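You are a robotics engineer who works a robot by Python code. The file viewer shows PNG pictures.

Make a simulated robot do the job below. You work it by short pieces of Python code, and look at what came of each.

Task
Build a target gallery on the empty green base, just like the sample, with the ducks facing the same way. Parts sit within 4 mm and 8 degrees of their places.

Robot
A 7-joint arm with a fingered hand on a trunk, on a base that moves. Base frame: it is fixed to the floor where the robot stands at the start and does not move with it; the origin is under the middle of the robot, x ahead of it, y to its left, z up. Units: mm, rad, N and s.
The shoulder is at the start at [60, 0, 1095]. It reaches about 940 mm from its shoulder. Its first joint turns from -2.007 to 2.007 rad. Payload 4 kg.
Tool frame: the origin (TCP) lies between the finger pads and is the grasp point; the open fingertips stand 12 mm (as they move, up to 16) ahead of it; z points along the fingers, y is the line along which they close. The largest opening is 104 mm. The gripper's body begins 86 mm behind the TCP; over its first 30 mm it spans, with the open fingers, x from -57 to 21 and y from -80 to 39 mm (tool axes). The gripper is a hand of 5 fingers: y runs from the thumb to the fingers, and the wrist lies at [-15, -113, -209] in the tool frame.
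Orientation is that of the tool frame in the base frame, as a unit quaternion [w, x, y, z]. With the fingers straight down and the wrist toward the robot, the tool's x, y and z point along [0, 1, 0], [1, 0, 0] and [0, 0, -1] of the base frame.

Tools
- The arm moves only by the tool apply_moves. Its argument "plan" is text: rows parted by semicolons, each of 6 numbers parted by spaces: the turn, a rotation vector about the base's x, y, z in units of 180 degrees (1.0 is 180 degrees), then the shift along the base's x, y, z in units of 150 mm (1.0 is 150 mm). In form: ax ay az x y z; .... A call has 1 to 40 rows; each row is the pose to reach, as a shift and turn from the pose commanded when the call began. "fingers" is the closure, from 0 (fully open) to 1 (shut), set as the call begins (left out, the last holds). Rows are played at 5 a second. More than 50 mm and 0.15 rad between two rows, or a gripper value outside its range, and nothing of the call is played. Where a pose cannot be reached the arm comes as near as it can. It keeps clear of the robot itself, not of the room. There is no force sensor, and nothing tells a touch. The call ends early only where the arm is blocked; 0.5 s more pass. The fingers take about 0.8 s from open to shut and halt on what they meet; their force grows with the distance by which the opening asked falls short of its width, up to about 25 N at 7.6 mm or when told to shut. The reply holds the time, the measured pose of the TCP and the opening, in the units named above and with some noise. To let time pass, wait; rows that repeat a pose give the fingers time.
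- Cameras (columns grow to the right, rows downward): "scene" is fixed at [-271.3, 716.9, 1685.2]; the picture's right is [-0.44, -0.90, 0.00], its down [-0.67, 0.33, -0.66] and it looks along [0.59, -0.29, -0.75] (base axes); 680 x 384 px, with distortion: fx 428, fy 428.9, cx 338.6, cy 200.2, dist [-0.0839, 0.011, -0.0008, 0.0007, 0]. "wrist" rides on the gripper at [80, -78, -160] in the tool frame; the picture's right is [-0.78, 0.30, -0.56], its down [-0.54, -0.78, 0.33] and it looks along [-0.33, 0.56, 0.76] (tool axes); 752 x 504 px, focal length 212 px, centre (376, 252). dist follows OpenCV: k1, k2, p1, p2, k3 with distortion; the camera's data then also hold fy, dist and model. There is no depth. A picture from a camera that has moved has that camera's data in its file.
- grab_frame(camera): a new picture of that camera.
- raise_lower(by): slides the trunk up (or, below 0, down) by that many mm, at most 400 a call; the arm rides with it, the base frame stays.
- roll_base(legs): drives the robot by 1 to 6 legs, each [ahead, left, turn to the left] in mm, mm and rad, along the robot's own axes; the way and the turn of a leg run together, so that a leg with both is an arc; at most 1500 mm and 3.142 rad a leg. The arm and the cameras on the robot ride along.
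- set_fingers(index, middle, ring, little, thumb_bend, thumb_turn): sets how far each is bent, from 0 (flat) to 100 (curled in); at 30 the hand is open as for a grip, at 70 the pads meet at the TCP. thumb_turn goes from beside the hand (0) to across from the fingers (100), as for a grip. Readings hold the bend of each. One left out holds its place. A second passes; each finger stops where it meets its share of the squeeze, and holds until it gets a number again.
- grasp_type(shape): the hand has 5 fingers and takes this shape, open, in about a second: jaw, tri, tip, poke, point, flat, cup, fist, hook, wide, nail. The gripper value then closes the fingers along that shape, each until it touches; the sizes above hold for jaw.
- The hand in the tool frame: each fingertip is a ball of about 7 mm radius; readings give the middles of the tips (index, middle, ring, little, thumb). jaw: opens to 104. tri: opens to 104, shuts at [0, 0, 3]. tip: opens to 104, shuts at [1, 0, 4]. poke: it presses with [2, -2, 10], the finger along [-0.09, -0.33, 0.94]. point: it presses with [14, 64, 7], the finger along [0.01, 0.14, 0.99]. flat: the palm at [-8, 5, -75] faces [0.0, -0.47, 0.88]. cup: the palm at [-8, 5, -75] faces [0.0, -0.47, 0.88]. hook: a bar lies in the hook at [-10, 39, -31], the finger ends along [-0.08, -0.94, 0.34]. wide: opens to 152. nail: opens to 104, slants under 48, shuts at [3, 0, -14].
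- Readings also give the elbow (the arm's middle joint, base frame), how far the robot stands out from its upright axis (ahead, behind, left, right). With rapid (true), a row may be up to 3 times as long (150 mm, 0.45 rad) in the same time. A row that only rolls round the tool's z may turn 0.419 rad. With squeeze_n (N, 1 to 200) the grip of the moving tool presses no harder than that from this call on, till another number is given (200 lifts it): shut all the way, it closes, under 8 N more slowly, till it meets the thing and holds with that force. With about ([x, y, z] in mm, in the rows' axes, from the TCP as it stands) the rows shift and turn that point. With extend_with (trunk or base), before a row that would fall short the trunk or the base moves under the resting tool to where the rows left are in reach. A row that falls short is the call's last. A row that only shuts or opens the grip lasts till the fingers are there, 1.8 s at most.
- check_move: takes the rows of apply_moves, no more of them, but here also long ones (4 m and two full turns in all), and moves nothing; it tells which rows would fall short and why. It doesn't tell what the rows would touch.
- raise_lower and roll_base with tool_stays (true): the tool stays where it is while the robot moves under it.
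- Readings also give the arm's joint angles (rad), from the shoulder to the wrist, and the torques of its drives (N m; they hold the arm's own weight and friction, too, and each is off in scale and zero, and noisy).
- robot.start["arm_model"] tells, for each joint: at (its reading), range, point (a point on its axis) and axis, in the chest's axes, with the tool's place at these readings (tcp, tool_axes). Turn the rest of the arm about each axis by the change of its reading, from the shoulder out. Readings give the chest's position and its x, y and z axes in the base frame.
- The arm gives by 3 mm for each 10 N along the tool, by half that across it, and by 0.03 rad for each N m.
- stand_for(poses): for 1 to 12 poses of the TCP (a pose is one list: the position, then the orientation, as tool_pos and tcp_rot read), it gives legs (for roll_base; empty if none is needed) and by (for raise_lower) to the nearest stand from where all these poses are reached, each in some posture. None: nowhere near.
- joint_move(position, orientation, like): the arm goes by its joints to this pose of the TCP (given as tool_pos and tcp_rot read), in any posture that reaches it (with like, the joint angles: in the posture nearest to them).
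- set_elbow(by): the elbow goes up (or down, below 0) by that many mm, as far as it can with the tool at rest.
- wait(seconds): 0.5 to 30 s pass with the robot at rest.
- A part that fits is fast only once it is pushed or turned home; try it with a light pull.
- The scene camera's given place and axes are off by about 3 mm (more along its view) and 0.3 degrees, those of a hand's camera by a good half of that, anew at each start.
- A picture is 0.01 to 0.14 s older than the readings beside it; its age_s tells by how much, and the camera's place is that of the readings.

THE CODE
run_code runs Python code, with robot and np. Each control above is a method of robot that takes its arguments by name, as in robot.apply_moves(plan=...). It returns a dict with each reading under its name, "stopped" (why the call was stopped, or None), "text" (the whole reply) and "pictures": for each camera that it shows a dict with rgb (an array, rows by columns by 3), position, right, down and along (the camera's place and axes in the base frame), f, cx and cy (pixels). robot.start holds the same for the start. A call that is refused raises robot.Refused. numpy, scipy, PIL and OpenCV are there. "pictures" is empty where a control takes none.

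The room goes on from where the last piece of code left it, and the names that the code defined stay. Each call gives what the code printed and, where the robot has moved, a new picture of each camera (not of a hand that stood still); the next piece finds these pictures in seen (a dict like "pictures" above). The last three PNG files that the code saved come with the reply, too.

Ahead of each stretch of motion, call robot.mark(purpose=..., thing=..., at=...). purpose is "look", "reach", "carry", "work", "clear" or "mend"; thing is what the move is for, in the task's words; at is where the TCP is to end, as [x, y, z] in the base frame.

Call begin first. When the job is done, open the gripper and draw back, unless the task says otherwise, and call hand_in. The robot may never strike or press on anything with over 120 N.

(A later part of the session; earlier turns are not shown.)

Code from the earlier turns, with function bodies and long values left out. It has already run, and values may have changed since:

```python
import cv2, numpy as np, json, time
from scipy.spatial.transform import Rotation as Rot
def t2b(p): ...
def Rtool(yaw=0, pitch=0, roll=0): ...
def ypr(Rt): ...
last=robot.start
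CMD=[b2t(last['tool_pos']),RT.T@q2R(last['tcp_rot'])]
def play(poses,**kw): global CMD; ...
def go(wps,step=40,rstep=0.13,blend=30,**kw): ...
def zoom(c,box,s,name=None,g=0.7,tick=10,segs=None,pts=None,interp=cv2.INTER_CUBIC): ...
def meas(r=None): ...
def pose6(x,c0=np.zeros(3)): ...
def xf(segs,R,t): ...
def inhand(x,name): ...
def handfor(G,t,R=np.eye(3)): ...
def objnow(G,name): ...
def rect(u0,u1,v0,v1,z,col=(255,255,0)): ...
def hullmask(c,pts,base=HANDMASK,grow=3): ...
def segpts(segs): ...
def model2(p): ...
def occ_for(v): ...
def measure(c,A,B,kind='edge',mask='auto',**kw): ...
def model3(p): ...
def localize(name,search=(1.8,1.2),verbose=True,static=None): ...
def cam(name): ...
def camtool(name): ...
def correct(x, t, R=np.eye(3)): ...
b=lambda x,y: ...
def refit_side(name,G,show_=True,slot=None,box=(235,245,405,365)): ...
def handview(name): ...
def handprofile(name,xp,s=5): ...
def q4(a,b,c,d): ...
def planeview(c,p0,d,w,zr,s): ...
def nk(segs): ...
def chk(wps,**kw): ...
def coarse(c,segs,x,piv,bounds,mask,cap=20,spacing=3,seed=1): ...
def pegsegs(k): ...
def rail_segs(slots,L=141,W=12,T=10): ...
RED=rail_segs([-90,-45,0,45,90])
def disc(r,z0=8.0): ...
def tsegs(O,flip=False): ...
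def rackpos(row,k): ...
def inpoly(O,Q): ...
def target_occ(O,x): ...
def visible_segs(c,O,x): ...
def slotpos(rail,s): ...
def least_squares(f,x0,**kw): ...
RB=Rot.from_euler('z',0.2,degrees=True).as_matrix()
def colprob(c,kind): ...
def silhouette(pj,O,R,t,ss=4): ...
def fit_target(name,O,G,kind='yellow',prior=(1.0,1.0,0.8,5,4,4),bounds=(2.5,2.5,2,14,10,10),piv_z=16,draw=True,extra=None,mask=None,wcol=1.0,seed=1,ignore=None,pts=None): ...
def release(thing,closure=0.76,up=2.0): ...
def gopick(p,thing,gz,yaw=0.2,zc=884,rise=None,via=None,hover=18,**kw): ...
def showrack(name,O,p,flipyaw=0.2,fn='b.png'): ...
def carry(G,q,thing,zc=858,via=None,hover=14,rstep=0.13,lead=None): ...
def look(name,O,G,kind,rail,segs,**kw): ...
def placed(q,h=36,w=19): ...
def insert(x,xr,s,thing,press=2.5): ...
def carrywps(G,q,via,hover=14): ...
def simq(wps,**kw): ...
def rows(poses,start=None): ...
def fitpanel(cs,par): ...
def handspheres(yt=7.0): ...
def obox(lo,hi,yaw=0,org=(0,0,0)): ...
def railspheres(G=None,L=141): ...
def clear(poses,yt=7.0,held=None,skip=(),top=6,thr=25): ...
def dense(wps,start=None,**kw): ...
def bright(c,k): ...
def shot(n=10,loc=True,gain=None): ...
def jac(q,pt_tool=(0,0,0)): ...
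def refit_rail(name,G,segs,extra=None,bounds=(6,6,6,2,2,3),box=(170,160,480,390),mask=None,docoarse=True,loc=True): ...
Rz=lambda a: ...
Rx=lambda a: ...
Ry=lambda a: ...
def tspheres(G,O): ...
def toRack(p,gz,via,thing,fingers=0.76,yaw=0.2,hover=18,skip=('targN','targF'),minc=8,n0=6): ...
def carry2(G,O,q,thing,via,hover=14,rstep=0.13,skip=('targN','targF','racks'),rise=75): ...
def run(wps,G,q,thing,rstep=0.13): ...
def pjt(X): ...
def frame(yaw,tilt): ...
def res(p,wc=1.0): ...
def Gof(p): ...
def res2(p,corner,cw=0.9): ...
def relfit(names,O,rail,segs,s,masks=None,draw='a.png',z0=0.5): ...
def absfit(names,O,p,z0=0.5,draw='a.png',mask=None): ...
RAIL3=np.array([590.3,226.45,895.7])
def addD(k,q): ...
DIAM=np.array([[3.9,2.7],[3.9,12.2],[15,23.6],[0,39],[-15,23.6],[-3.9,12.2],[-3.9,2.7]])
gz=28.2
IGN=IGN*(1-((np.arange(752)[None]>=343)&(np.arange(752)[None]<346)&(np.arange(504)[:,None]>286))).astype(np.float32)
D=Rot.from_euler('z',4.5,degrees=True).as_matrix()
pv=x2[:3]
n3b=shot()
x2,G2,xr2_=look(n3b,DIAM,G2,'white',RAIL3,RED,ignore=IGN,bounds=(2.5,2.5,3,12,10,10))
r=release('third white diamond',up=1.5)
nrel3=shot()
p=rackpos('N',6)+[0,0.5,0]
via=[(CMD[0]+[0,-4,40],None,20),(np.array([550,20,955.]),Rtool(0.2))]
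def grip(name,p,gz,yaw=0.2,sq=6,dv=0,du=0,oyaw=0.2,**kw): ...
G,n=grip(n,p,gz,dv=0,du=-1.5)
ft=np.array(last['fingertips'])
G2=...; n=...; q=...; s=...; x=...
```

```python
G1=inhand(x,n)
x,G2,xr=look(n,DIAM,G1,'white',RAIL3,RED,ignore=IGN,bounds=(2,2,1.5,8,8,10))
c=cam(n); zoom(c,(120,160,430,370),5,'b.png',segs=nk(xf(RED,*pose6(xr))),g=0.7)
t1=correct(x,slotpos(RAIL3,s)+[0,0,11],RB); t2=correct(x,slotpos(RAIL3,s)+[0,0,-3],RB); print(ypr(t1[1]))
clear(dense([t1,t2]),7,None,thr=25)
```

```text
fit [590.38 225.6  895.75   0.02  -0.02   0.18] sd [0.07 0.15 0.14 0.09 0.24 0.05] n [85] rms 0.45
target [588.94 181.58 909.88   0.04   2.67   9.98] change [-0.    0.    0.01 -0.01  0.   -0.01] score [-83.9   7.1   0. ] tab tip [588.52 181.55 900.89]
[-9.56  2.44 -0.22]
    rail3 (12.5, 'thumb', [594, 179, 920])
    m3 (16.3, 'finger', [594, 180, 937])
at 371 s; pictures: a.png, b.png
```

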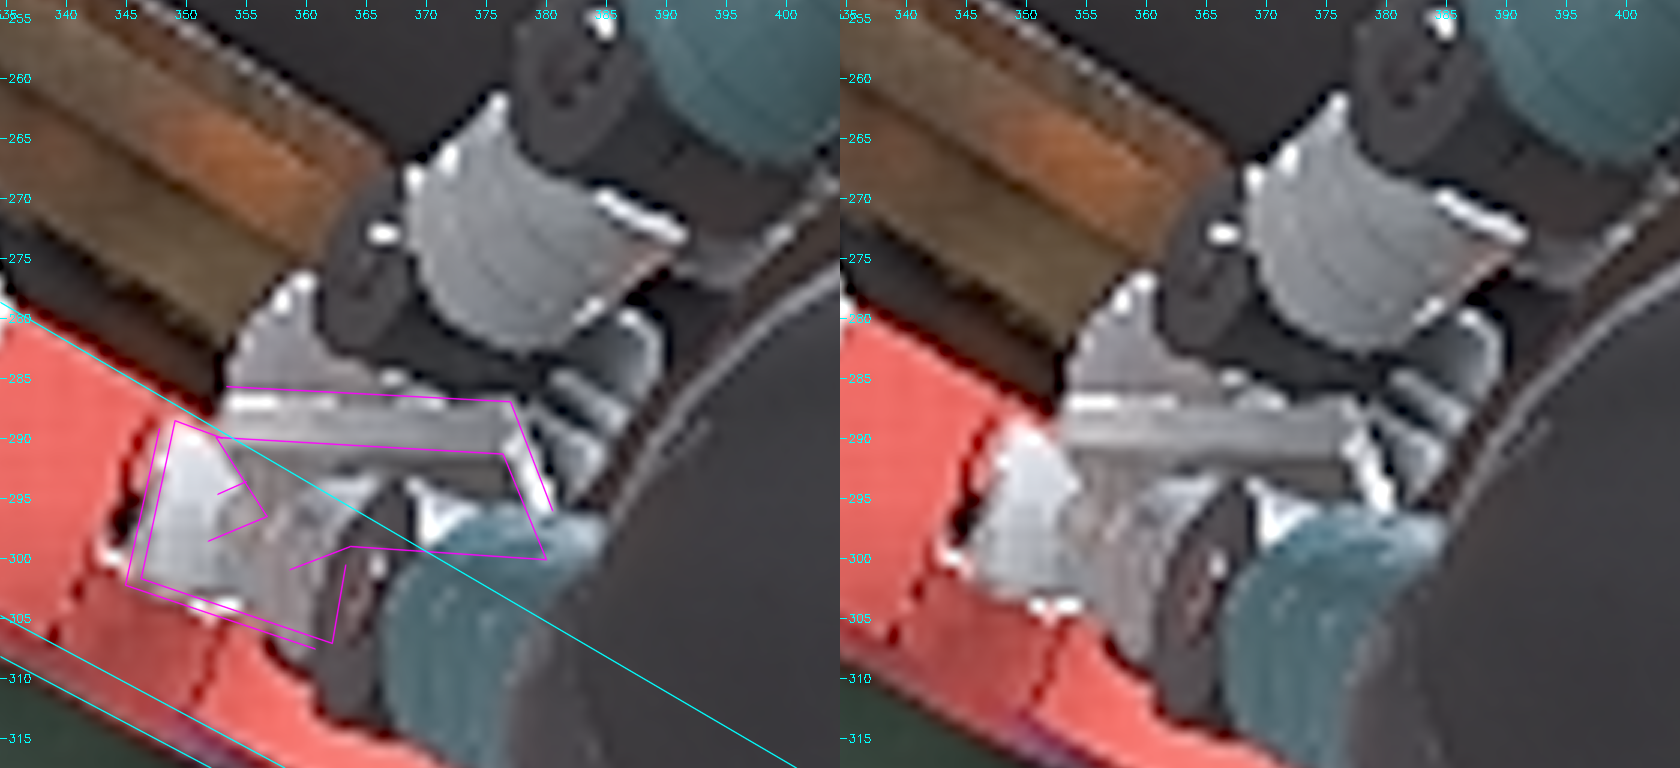

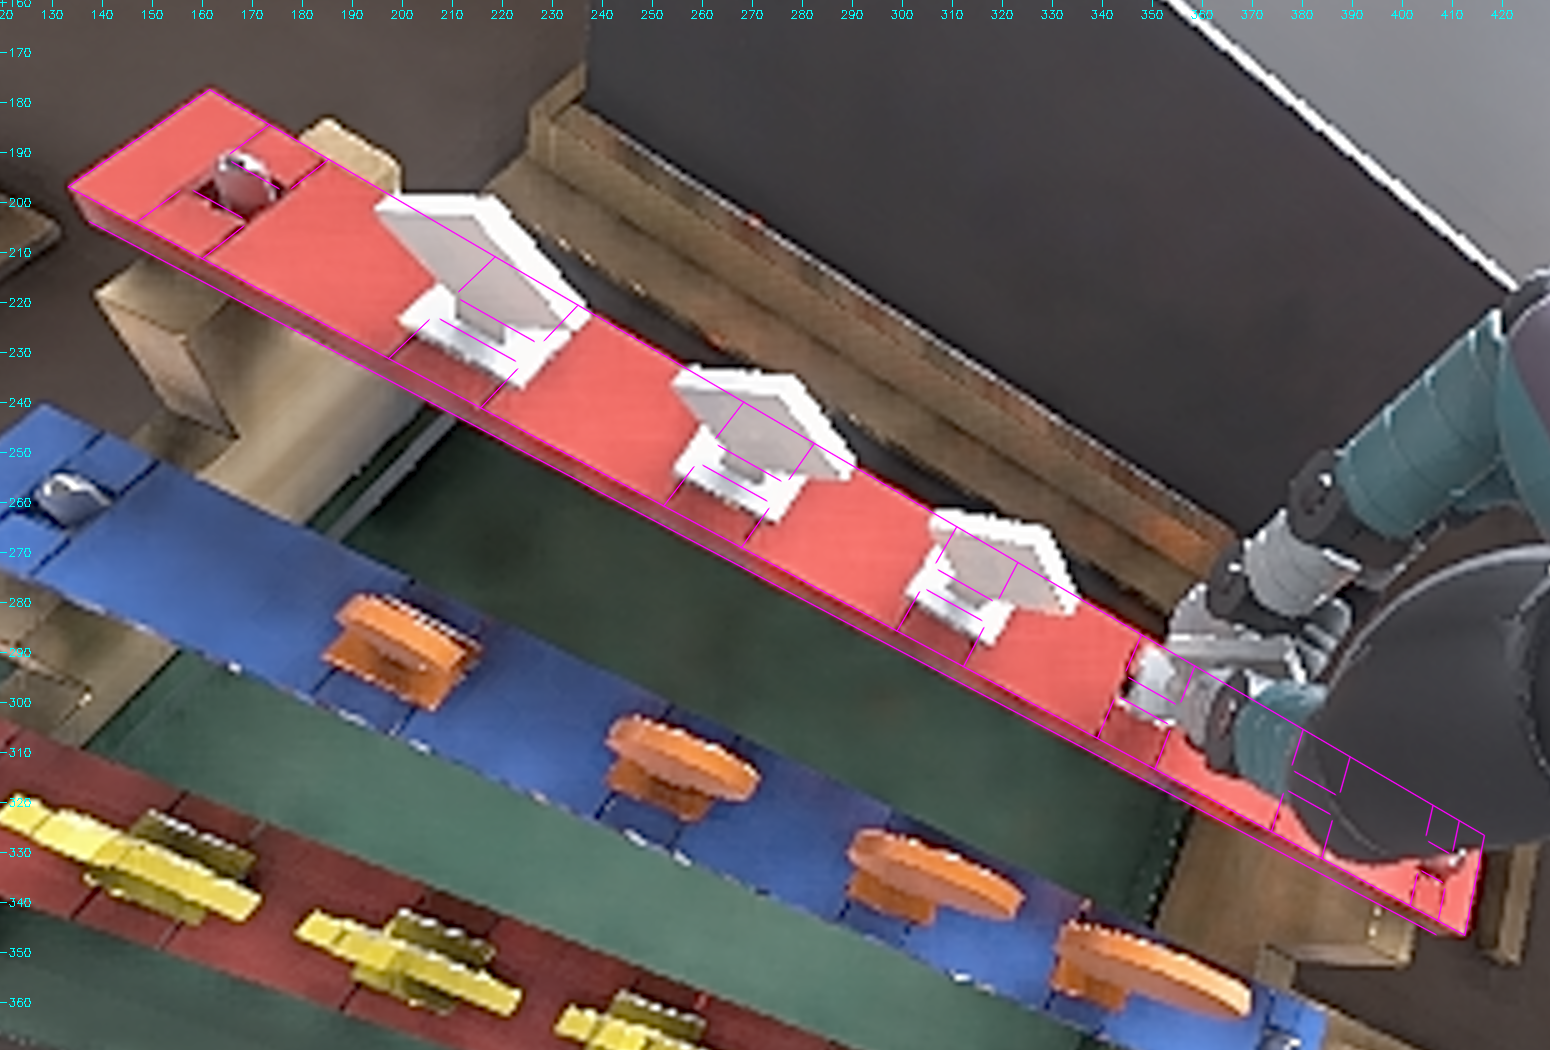

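```python
G=inhand(x,n); nh4=n
R,t=pose6(xr); q_=R@[0,s,0]+t
robot.mark(purpose='work',thing='fourth white diamond',at=t2b(meas()[0]+q_-x[:3]).tolist())
t1=correct(x,q_+[0,0,12],RB)
r=go([t1+(3,)],rstep=0.07,blend=0.5); print(r['fingertips'])
n=shot(); x,G2,xr=look(n,DIAM,G,'white',RAIL3,RED,ignore=IGN,bounds=(2,2,1.5,8,8,10))
R,t=pose6(xr); print('rel',R.T@(x[:3]-t)-[0,s,0])
```

```text
t 372.8 stop None | tcp(t) [591.63 179.15 935.  ] ypr [-9.42  2.27 -0.02] w 0.2 | q [-0.62, 0.442, -0.55, 2.105, -0.246, -0.003, 0.609] elbow [ 252.  219. 1409.]
   err [-2.53  0.54  0.15] [-0.18  0.19  0.14] rows 4 torq [0.08, -12.22, -2.52, -4.96, 0.04, -0.75, 0.03]
[[7.8, 3.9, 4.3], [-8.6, 7.5, 4.3], [-24.7, -3.7, -65.4], [-36.8, -6.1, -69.8], [-1.0, -9.3, 3.6]]
loc w131 [ 0.57 -0.   -0.06] [ 0.02 -0.04  0.09] 90
fit [590.04 227.26 895.82   0.07  -0.02   0.26] sd [0.07 0.13 0.14 0.09 0.23 0.04] n [97] rms 0.48
target [590.34 180.08 907.94  -0.24   0.16   0.49] change [ 0.03 -0.07  0.06 -0.2   0.03 -0.06] score [-94.    6.4   0. ] tab tip [590.32 180.05 898.94]
rel [ 0.09 -2.16 12.17]
at 373 s; pictures: scene, wrist, a.png
```

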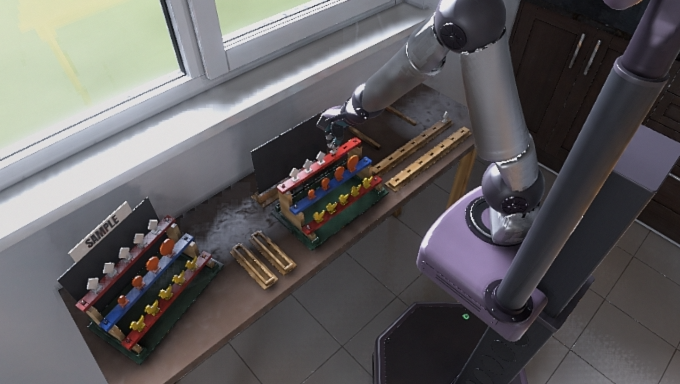

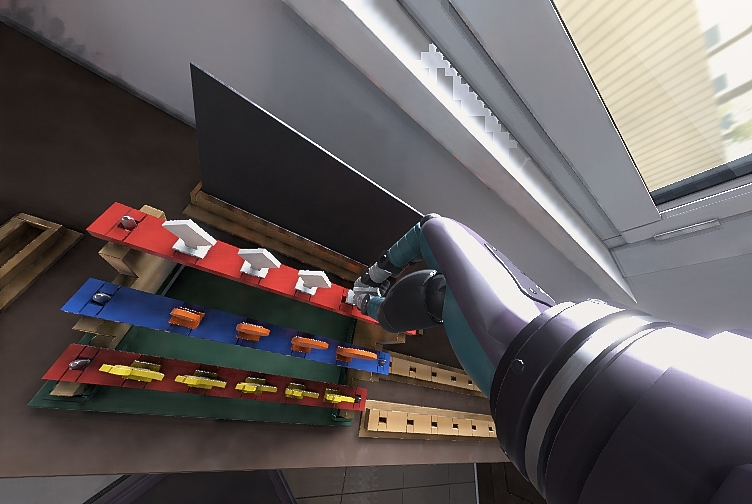

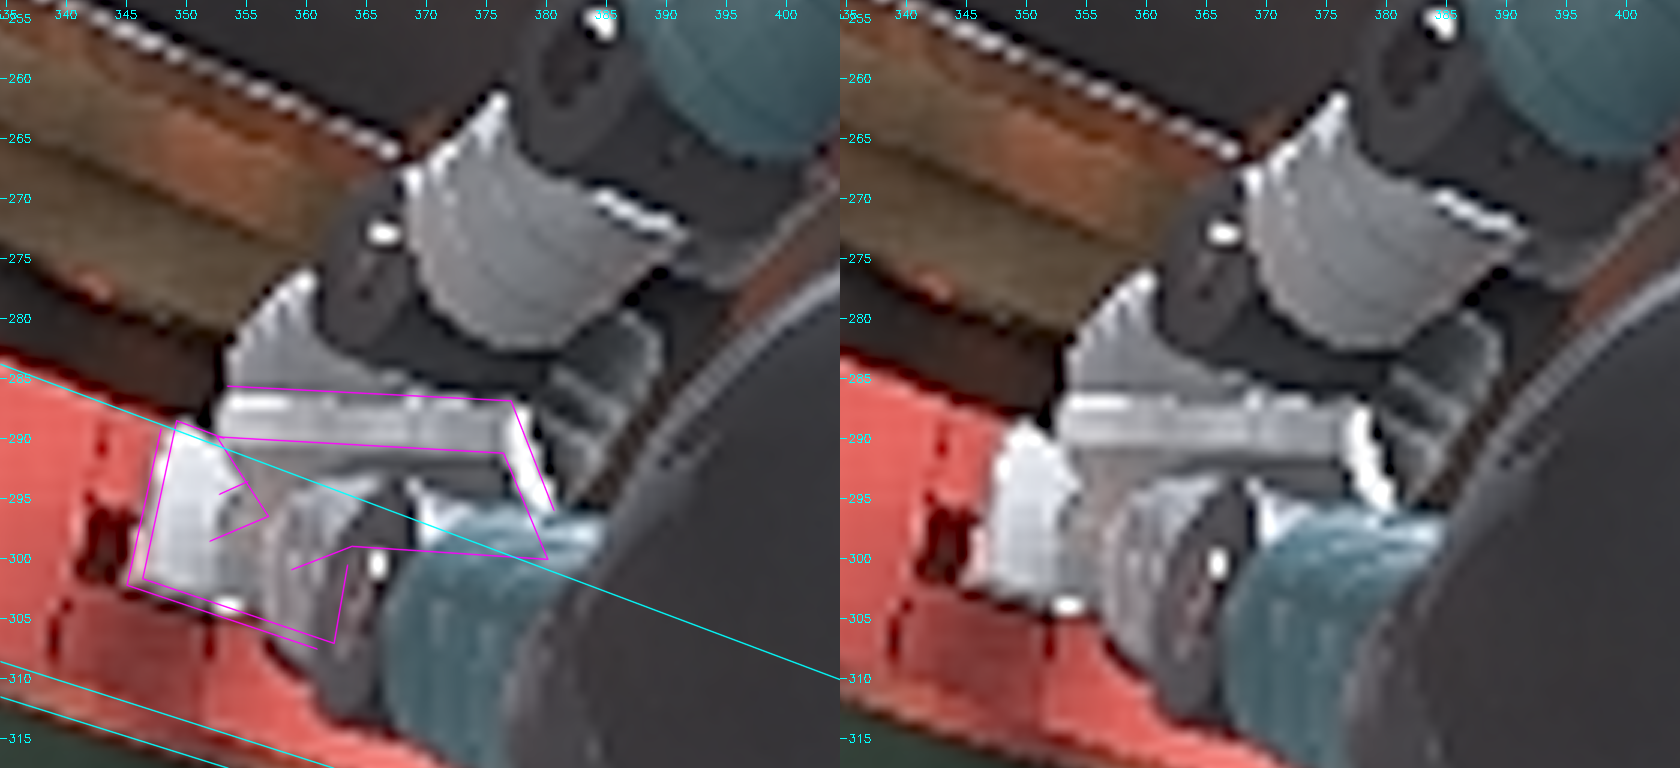

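```python
G=inhand(x,n); nh4b=n; xr[1]=226.7
n4=insert(x,xr,s,'fourth white diamond')
x2,G2,xr2_=look(n4,DIAM,G,'white',RAIL3,RED,ignore=IGN,bounds=(2.5,2.5,3,12,10,10))
R,t=pose6(xr2_); print('rel',R.T@(x2[:3]-t)-[0,s,0])
d=relfit([nrel3,nh4,nh4b,n4],DIAM,RAIL3,RED,0,draw='b.png')
```

```text
slot [590.24 181.7  895.77] tab off [ 0.07 -1.66  3.17]
t 374.3 stop None | tcp(t) [592.76 179.43 921.9 ] ypr [-9.92  2.63 -0.49] w 0.2 | q [-0.628, 0.485, -0.557, 2.11, -0.227, -0.049, 0.625] elbow [ 259.  227. 1404.]
   err [-1.21 -0.67  2.51] [-0.01 -0.07 -0.05] rows 6 torq [1.2, -9.8, -1.71, -3.39, -0.03, -0.31, -0.04]
[[7.8, 3.9, 4.3], [-8.6, 7.5, 4.3], [-24.7, -3.7, -65.4], [-36.8, -6.1, -69.8], [-1.0, -9.3, 3.6]] [68.0, 70.0, 100.0, 100.0, 70.0, 100.0]
loc w132 [ 0.48 -0.06  0.09] [-0.04 -0.05 -0.06] 104
fit [590.42 225.89 895.74   0.02  -0.06   0.16] sd [0.07 0.13 0.14 0.09 0.22 0.04] n [99] rms 0.43
target [591.55 180.29 895.49   0.68   1.7    3.34] change [ 0.77 -0.57  0.54  0.55  1.96  3.49] score [-89.    5.8   0.6] tab tip [591.28 180.39 886.49]
rel [ 1.01 -0.61 -0.24]
rel [-0.32  0.29  1.48  0.87  0.78 -2.82] sd [0.19 0.14 0.43 0.32 0.25 0.34] 139
at 374 s; pictures: scene, wrist, a.png, b.png
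```

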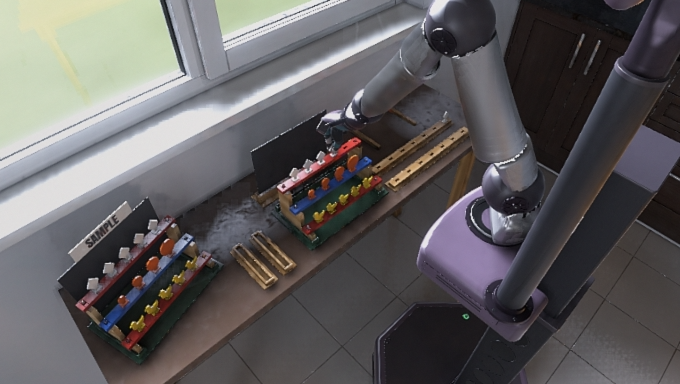

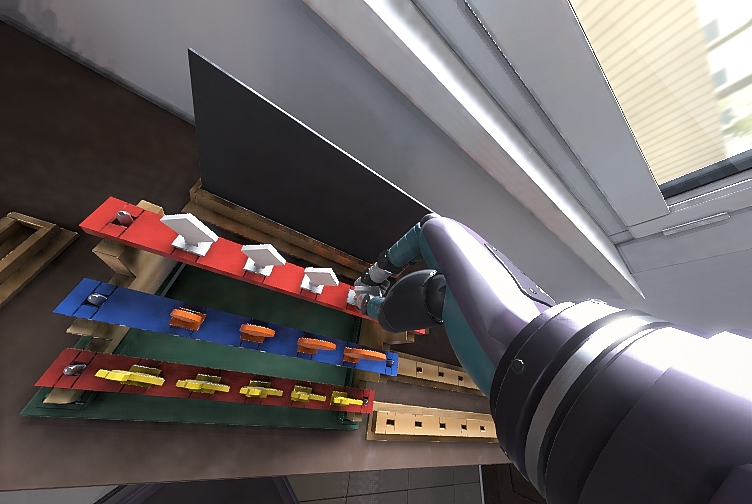

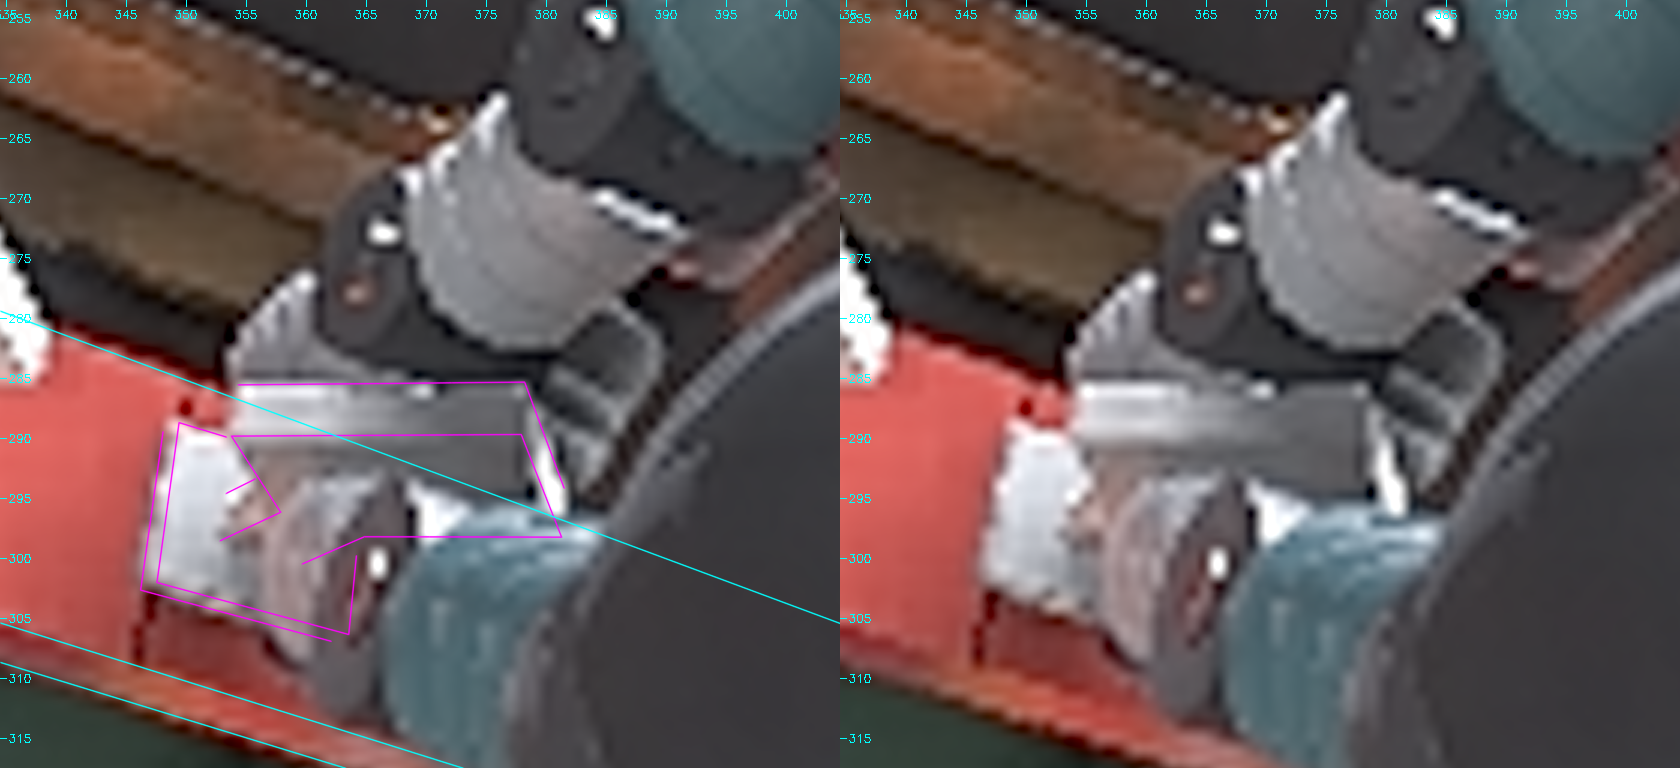

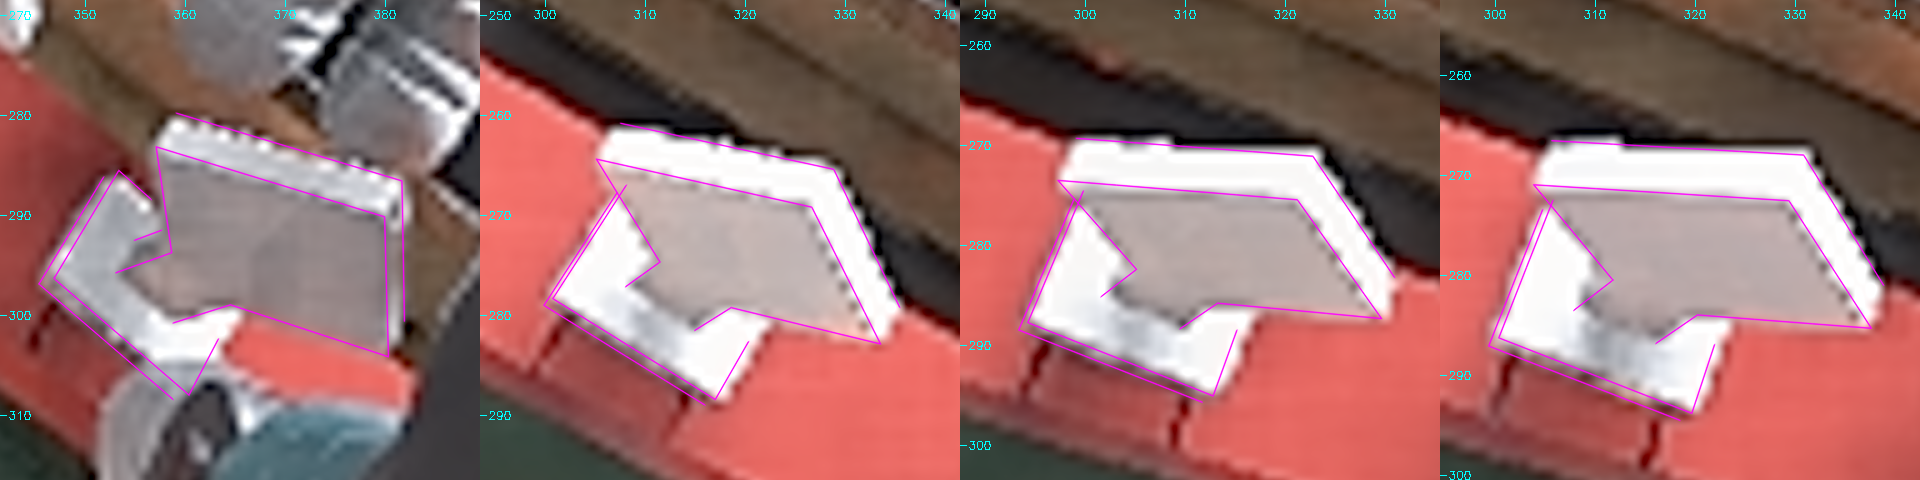

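```python
addD(4,q)
r=release('fourth white diamond'); nrel4=shot()
d=relfit([nrel4],DIAM,RAIL3,RED,-45,draw='a.png')
p=rackpos('F',7)+[0,0.5,0]
via=[(CMD[0]+[0,-4,40],None,20),(np.array([580,0,950.]),Rtool(0.2))]
if abs(d[5])<6:
    n=toRack(p,gz,via,'fifth white diamond',n0=3); showrack(n,DIAM,p,0.2)
```

```text
t 375.2 stop None | tcp(t) [593.6  178.76 921.8 ] ypr [-9.91  2.54 -0.42] w 21.4 | q [-0.627, 0.482, -0.557, 2.112, -0.229, -0.045, 0.621] elbow [ 260.  226. 1407.]
   err [-0.37 -1.34 -0.59] [-0.07  0.03 -0.06] rows 2 torq [0.23, -13.39, -2.5, -4.95, -0.02, -0.79, 0.0]
loc w133 [-0.28 -0.06  0.14] [-0.01  0.01 -0.06] 107
rel [-0.9   0.13  2.36  0.26  1.29  1.8 ] sd [0.53 0.76 1.49 0.77 0.54 0.76] 36
    m4 (7.5, 'thumb', [594, 178, 943])
t 380.4 stop None | tcp(t) [ 556.29 -301.87  821.8 ] ypr [ 0.45 -0.32 -0.05] w 25.0 | q [1.422, 1.189, 0.787, 1.339, -0.295, 0.469, -0.93] elbow [ 179. -190. 1227.]
   err [-0.99 -1.17  0.8 ] [0.05 0.32 0.25] rows 18 torq [-0.15, -21.57, 4.75, -4.16, 0.29, -0.62, 0.04]
[[8.7, 20.2, 3.0], [-9.0, 19.5, 4.0], [-25.0, -6.5, -56.5], [-36.5, -8.2, -61.7], [-0.2, -21.3, 2.9]]
loc w134 [-0.02  0.14 -0.35] [ 0.01 -0.06  0.04] 131
at 380 s; pictures: scene, wrist, a.png, b.png
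```

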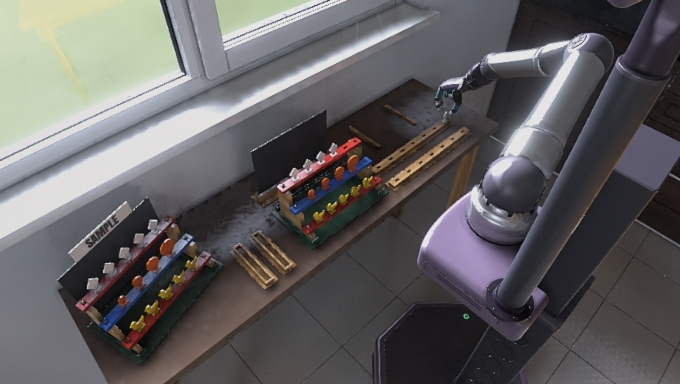

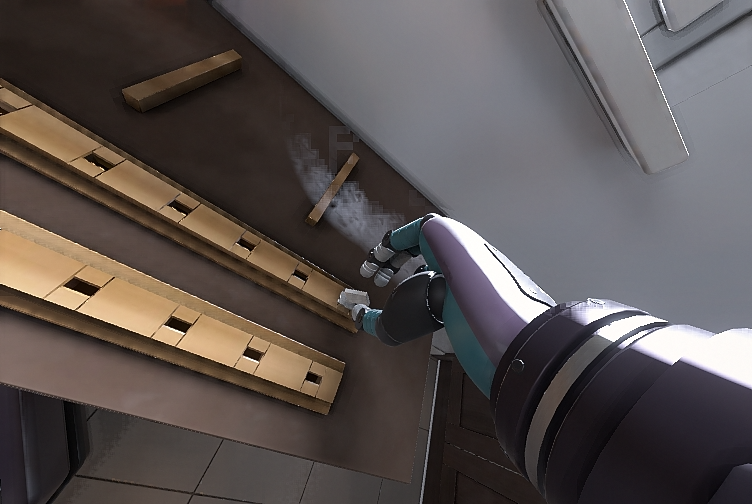

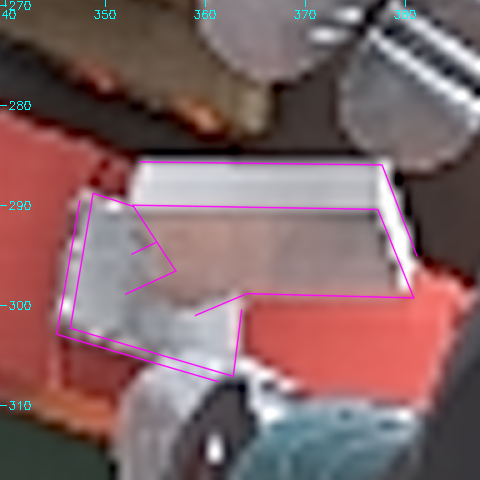

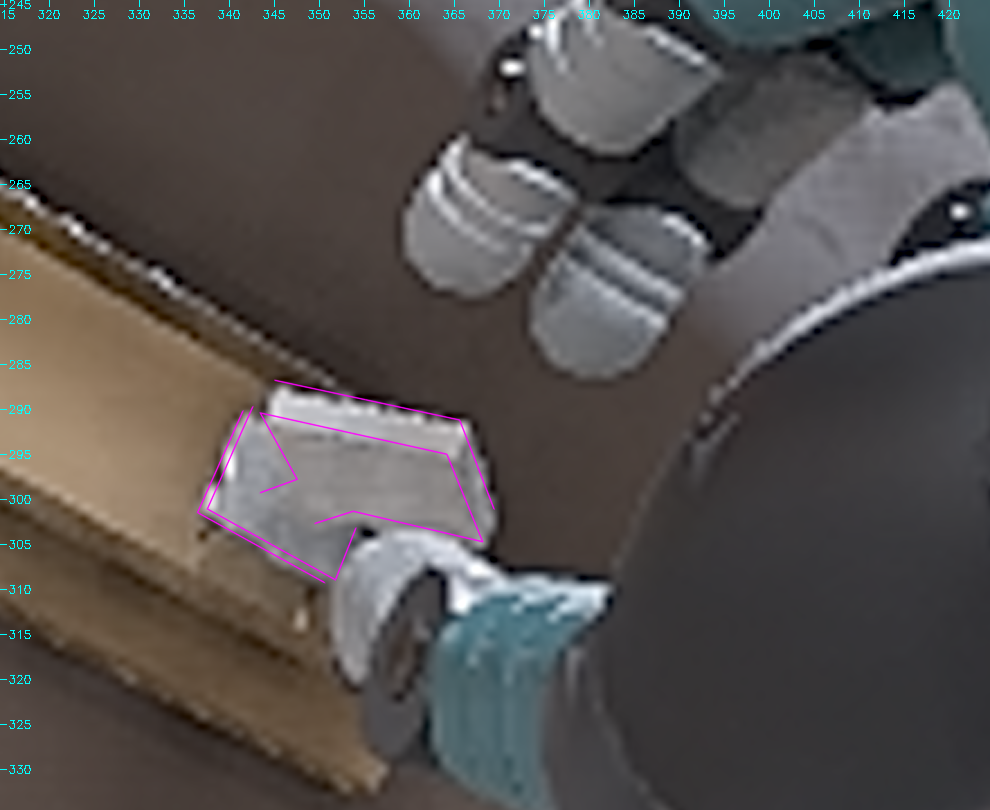

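```python
G,n=grip(n,p,gz,dv=0.6,du=0); showrack(n,DIAM,p,0.2)
ft=np.array(last['fingertips'])
if abs(ft[0,1]-ft[4,1])<19 and abs(ft[1,1]-ft[4,1])<19 and abs(ft[0,1]-ft[1,1])<4.5:
    s=-90; q=slotpos(RAIL3,s)
    wps=carry2(G,DIAM,q,'',[(np.array([578,-20,962.]),None)],rise=55)
    n=run(wps,G,q,'fifth white diamond')
    x,G2,xr=look(n,DIAM,G,'white',RAIL3,RED,ignore=IGN,bounds=(2.5,2.5,2,12,10,14))
```

```text
shift [ -0.66   1.27 -19.24]
t 381.8 stop None | tcp(t) [ 555.45 -299.11  802.2 ] ypr [ 0.45 -0.32 -0.05] w 25.0 | q [1.419, 1.222, 0.777, 1.339, -0.302, 0.44, -0.942] elbow [ 181. -195. 1216.]
   err [-1.18  0.32  0.44] [0.05 0.32 0.25] rows 4 torq [0.05, -21.47, 4.87, -4.0, 0.24, -0.42, -0.06]
t 383.7 stop None | tcp(t) [ 555.77 -299.1   802.1 ] ypr [ 0.45 -0.16 -0.02] w 0.2 | q [1.419, 1.222, 0.777, 1.339, -0.302, 0.44, -0.942] elbow [ 181. -195. 1216.]
   err [-0.86  0.33  0.34] [0.02 0.16 0.25] rows 1 torq [0.73, -21.99, 4.82, -3.81, 0.22, -0.47, -0.01]
[[8.7, 5.5, 5.5], [-8.1, 6.1, 4.0], [-24.5, -7.2, -60.9], [-36.4, -8.6, -66.9], [0.8, -9.1, 2.7]] [69.0, 70.0, 99.0, 100.0, 70.0, 100.0]
loc w135 [-0.14  0.24 -0.58] [0.02 0.04 0.03] 128
in hand [-1.83 -0.33 26.89]
    rail3 (3.7, 'held', [593, 138, 937])
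    m4 (12.5, 'held', [593, 138, 937])
t 388.7 stop None | tcp(t) [589.5  137.48 937.3 ] ypr [ 0.45 -0.25  0.04] w 0.2 | q [0.098, 0.379, 0.077, 2.087, -0.216, 0.033, 0.176] elbow [ 262.  116. 1418.]
   err [-3.33 -0.78  0.71] [-0.08  0.06 -0.05] rows 19 torq [0.93, -12.92, -0.12, -5.74, -0.12, -0.87, -0.04]
[[8.7, 5.5, 5.5], [-8.1, 6.1, 4.0], [-26.3, -4.5, -64.4], [-36.3, -4.5, -71.2], [1.3, -8.7, 3.6]] [69.0, 70.0, 100.0, 100.0, 70.0, 100.0]
loc w136 [ 0.56  0.29 -0.16] [ 0.05 -0.07  0.02] 99
fit [590.01 226.99 895.8    0.05  -0.08   0.24] sd [0.06 0.2  0.15 0.09 0.22 0.04] n [111] rms 0.45
target [588.81 136.52 909.68  -0.7    1.64   6.65] change [-1.12  0.45 -0.54 -0.67  1.68  6.48] score [-96.6   6.    1.2] tab tip [588.55 136.4  900.68]
at 389 s; pictures: scene, wrist, b.png, a.png
```

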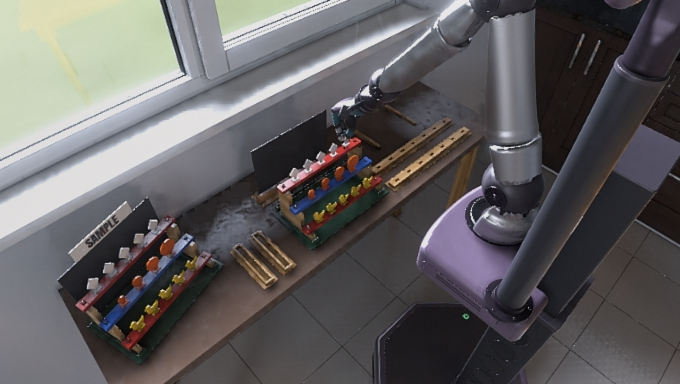

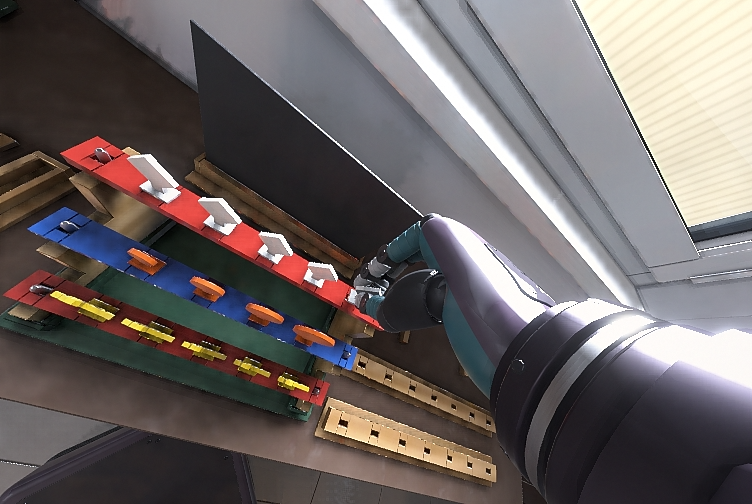

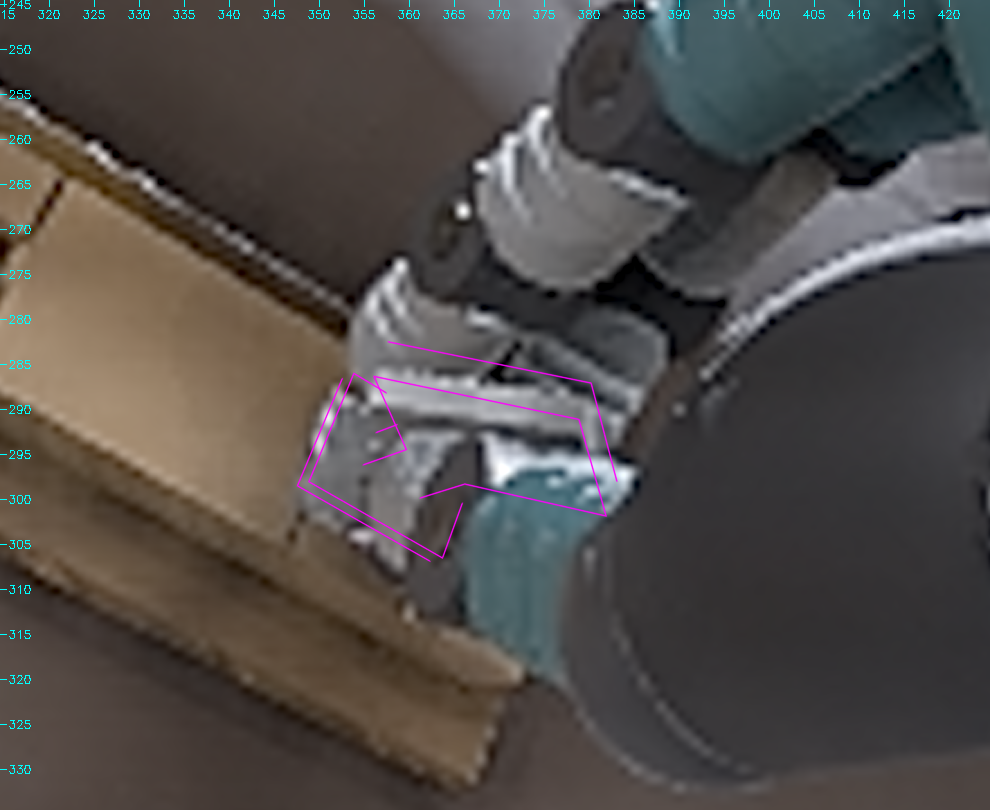

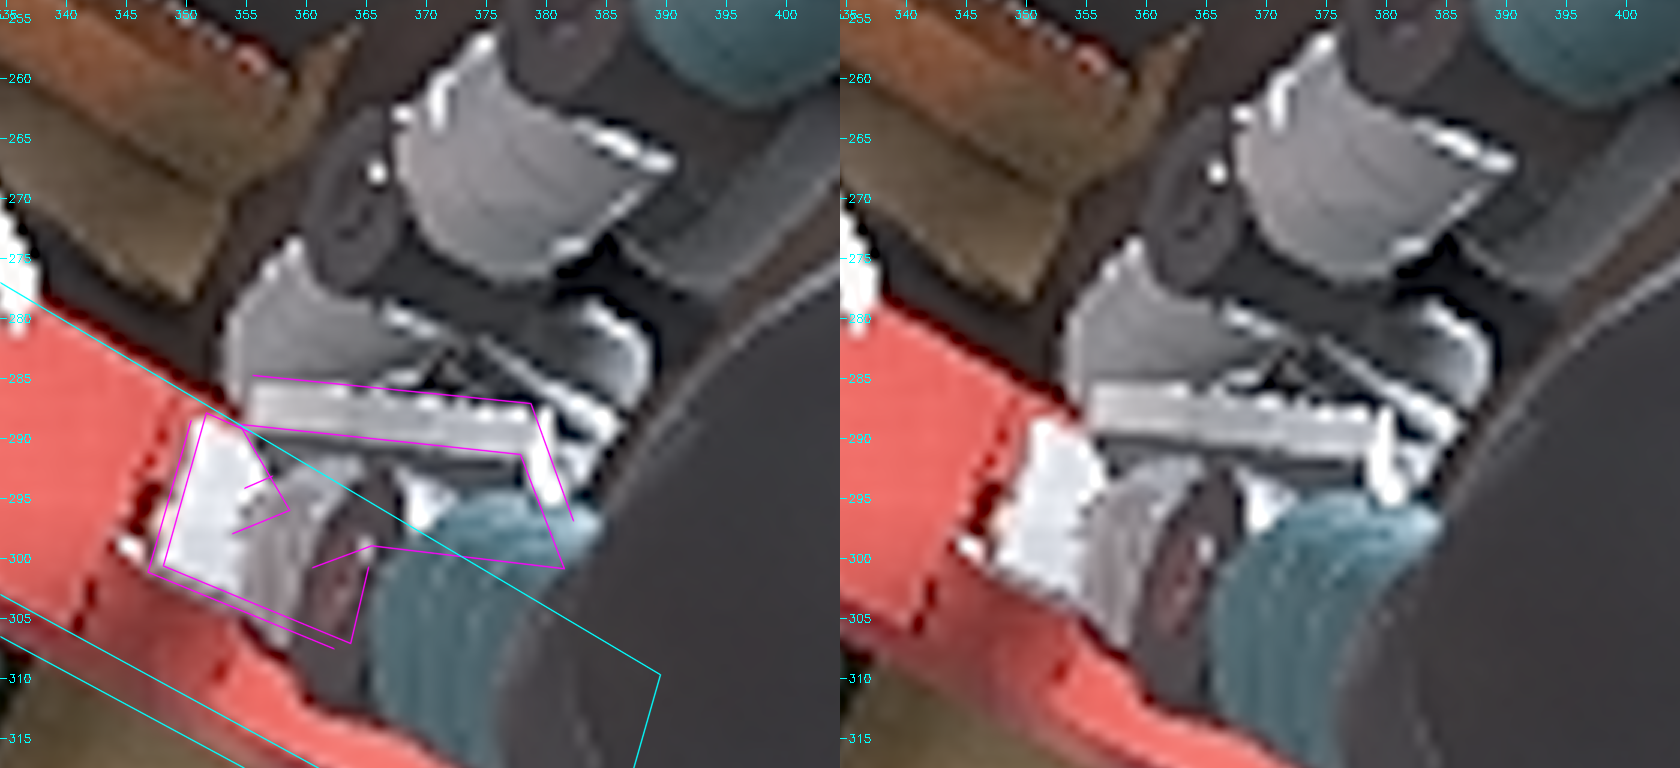

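```python
G=inhand(x,n); nh5=n; xr[1]=226.7; xr[0]-=0.9
n5=insert(x,xr,s,'fifth white diamond')
x2,G2,xr2_=look(n5,DIAM,G,'white',RAIL3,RED,ignore=IGN,bounds=(2.5,2.5,3,12,10,10))
R,t=pose6(xr2_); print('rel',R.T@(x2[:3]-t)-[0,s,0])
d=relfit([nrel4,nh5,n5],DIAM,RAIL3,RED,-45,draw='b.png')
```

```text
slot [589.48 136.7  895.72] tab off [-0.93 -0.3   4.97]
t 390.4 stop None | tcp(t) [592.34 138.61 924.2 ] ypr [-5.77  1.21 -0.7 ] w 0.2 | q [-0.152, 0.417, -0.178, 2.112, -0.136, -0.045, 0.265] elbow [ 269.  150. 1418.]
   err [-0.54  0.92  4.75] [-0.09  0.22  0.19] rows 8 torq [0.78, -10.86, -1.05, -3.45, -0.05, -0.22, -0.05]
[[8.7, 5.5, 5.5], [-8.1, 6.1, 4.0], [-26.3, -4.5, -64.4], [-36.3, -4.5, -71.2], [1.3, -8.7, 3.6]] [69.0, 70.0, 100.0, 100.0, 70.0, 100.0]
loc w137 [ 0.04 -0.11  0.08] [-0.01  0.01 -0.15] 110
fit [590.57 226.89 895.8    0.04  -0.05   0.18] sd [0.06 0.15 0.14 0.08 0.19 0.03] n [132] rms 0.43
target [590.93 136.7  896.23   0.63   0.72  -1.36] change [ 0.35 -0.75 -0.42  0.7   0.45 -1.64] score [-99.9   4.5   0.3] tab tip [590.82 136.8  887.23]
rel [ 0.08 -0.19  0.5 ]
rel [-0.33 -0.22  1.54  0.7   0.8   2.51] sd [0.18 0.16 0.46 0.39 0.28 0.41] 102
at 390 s; pictures: scene, wrist, a.png, b.png
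```

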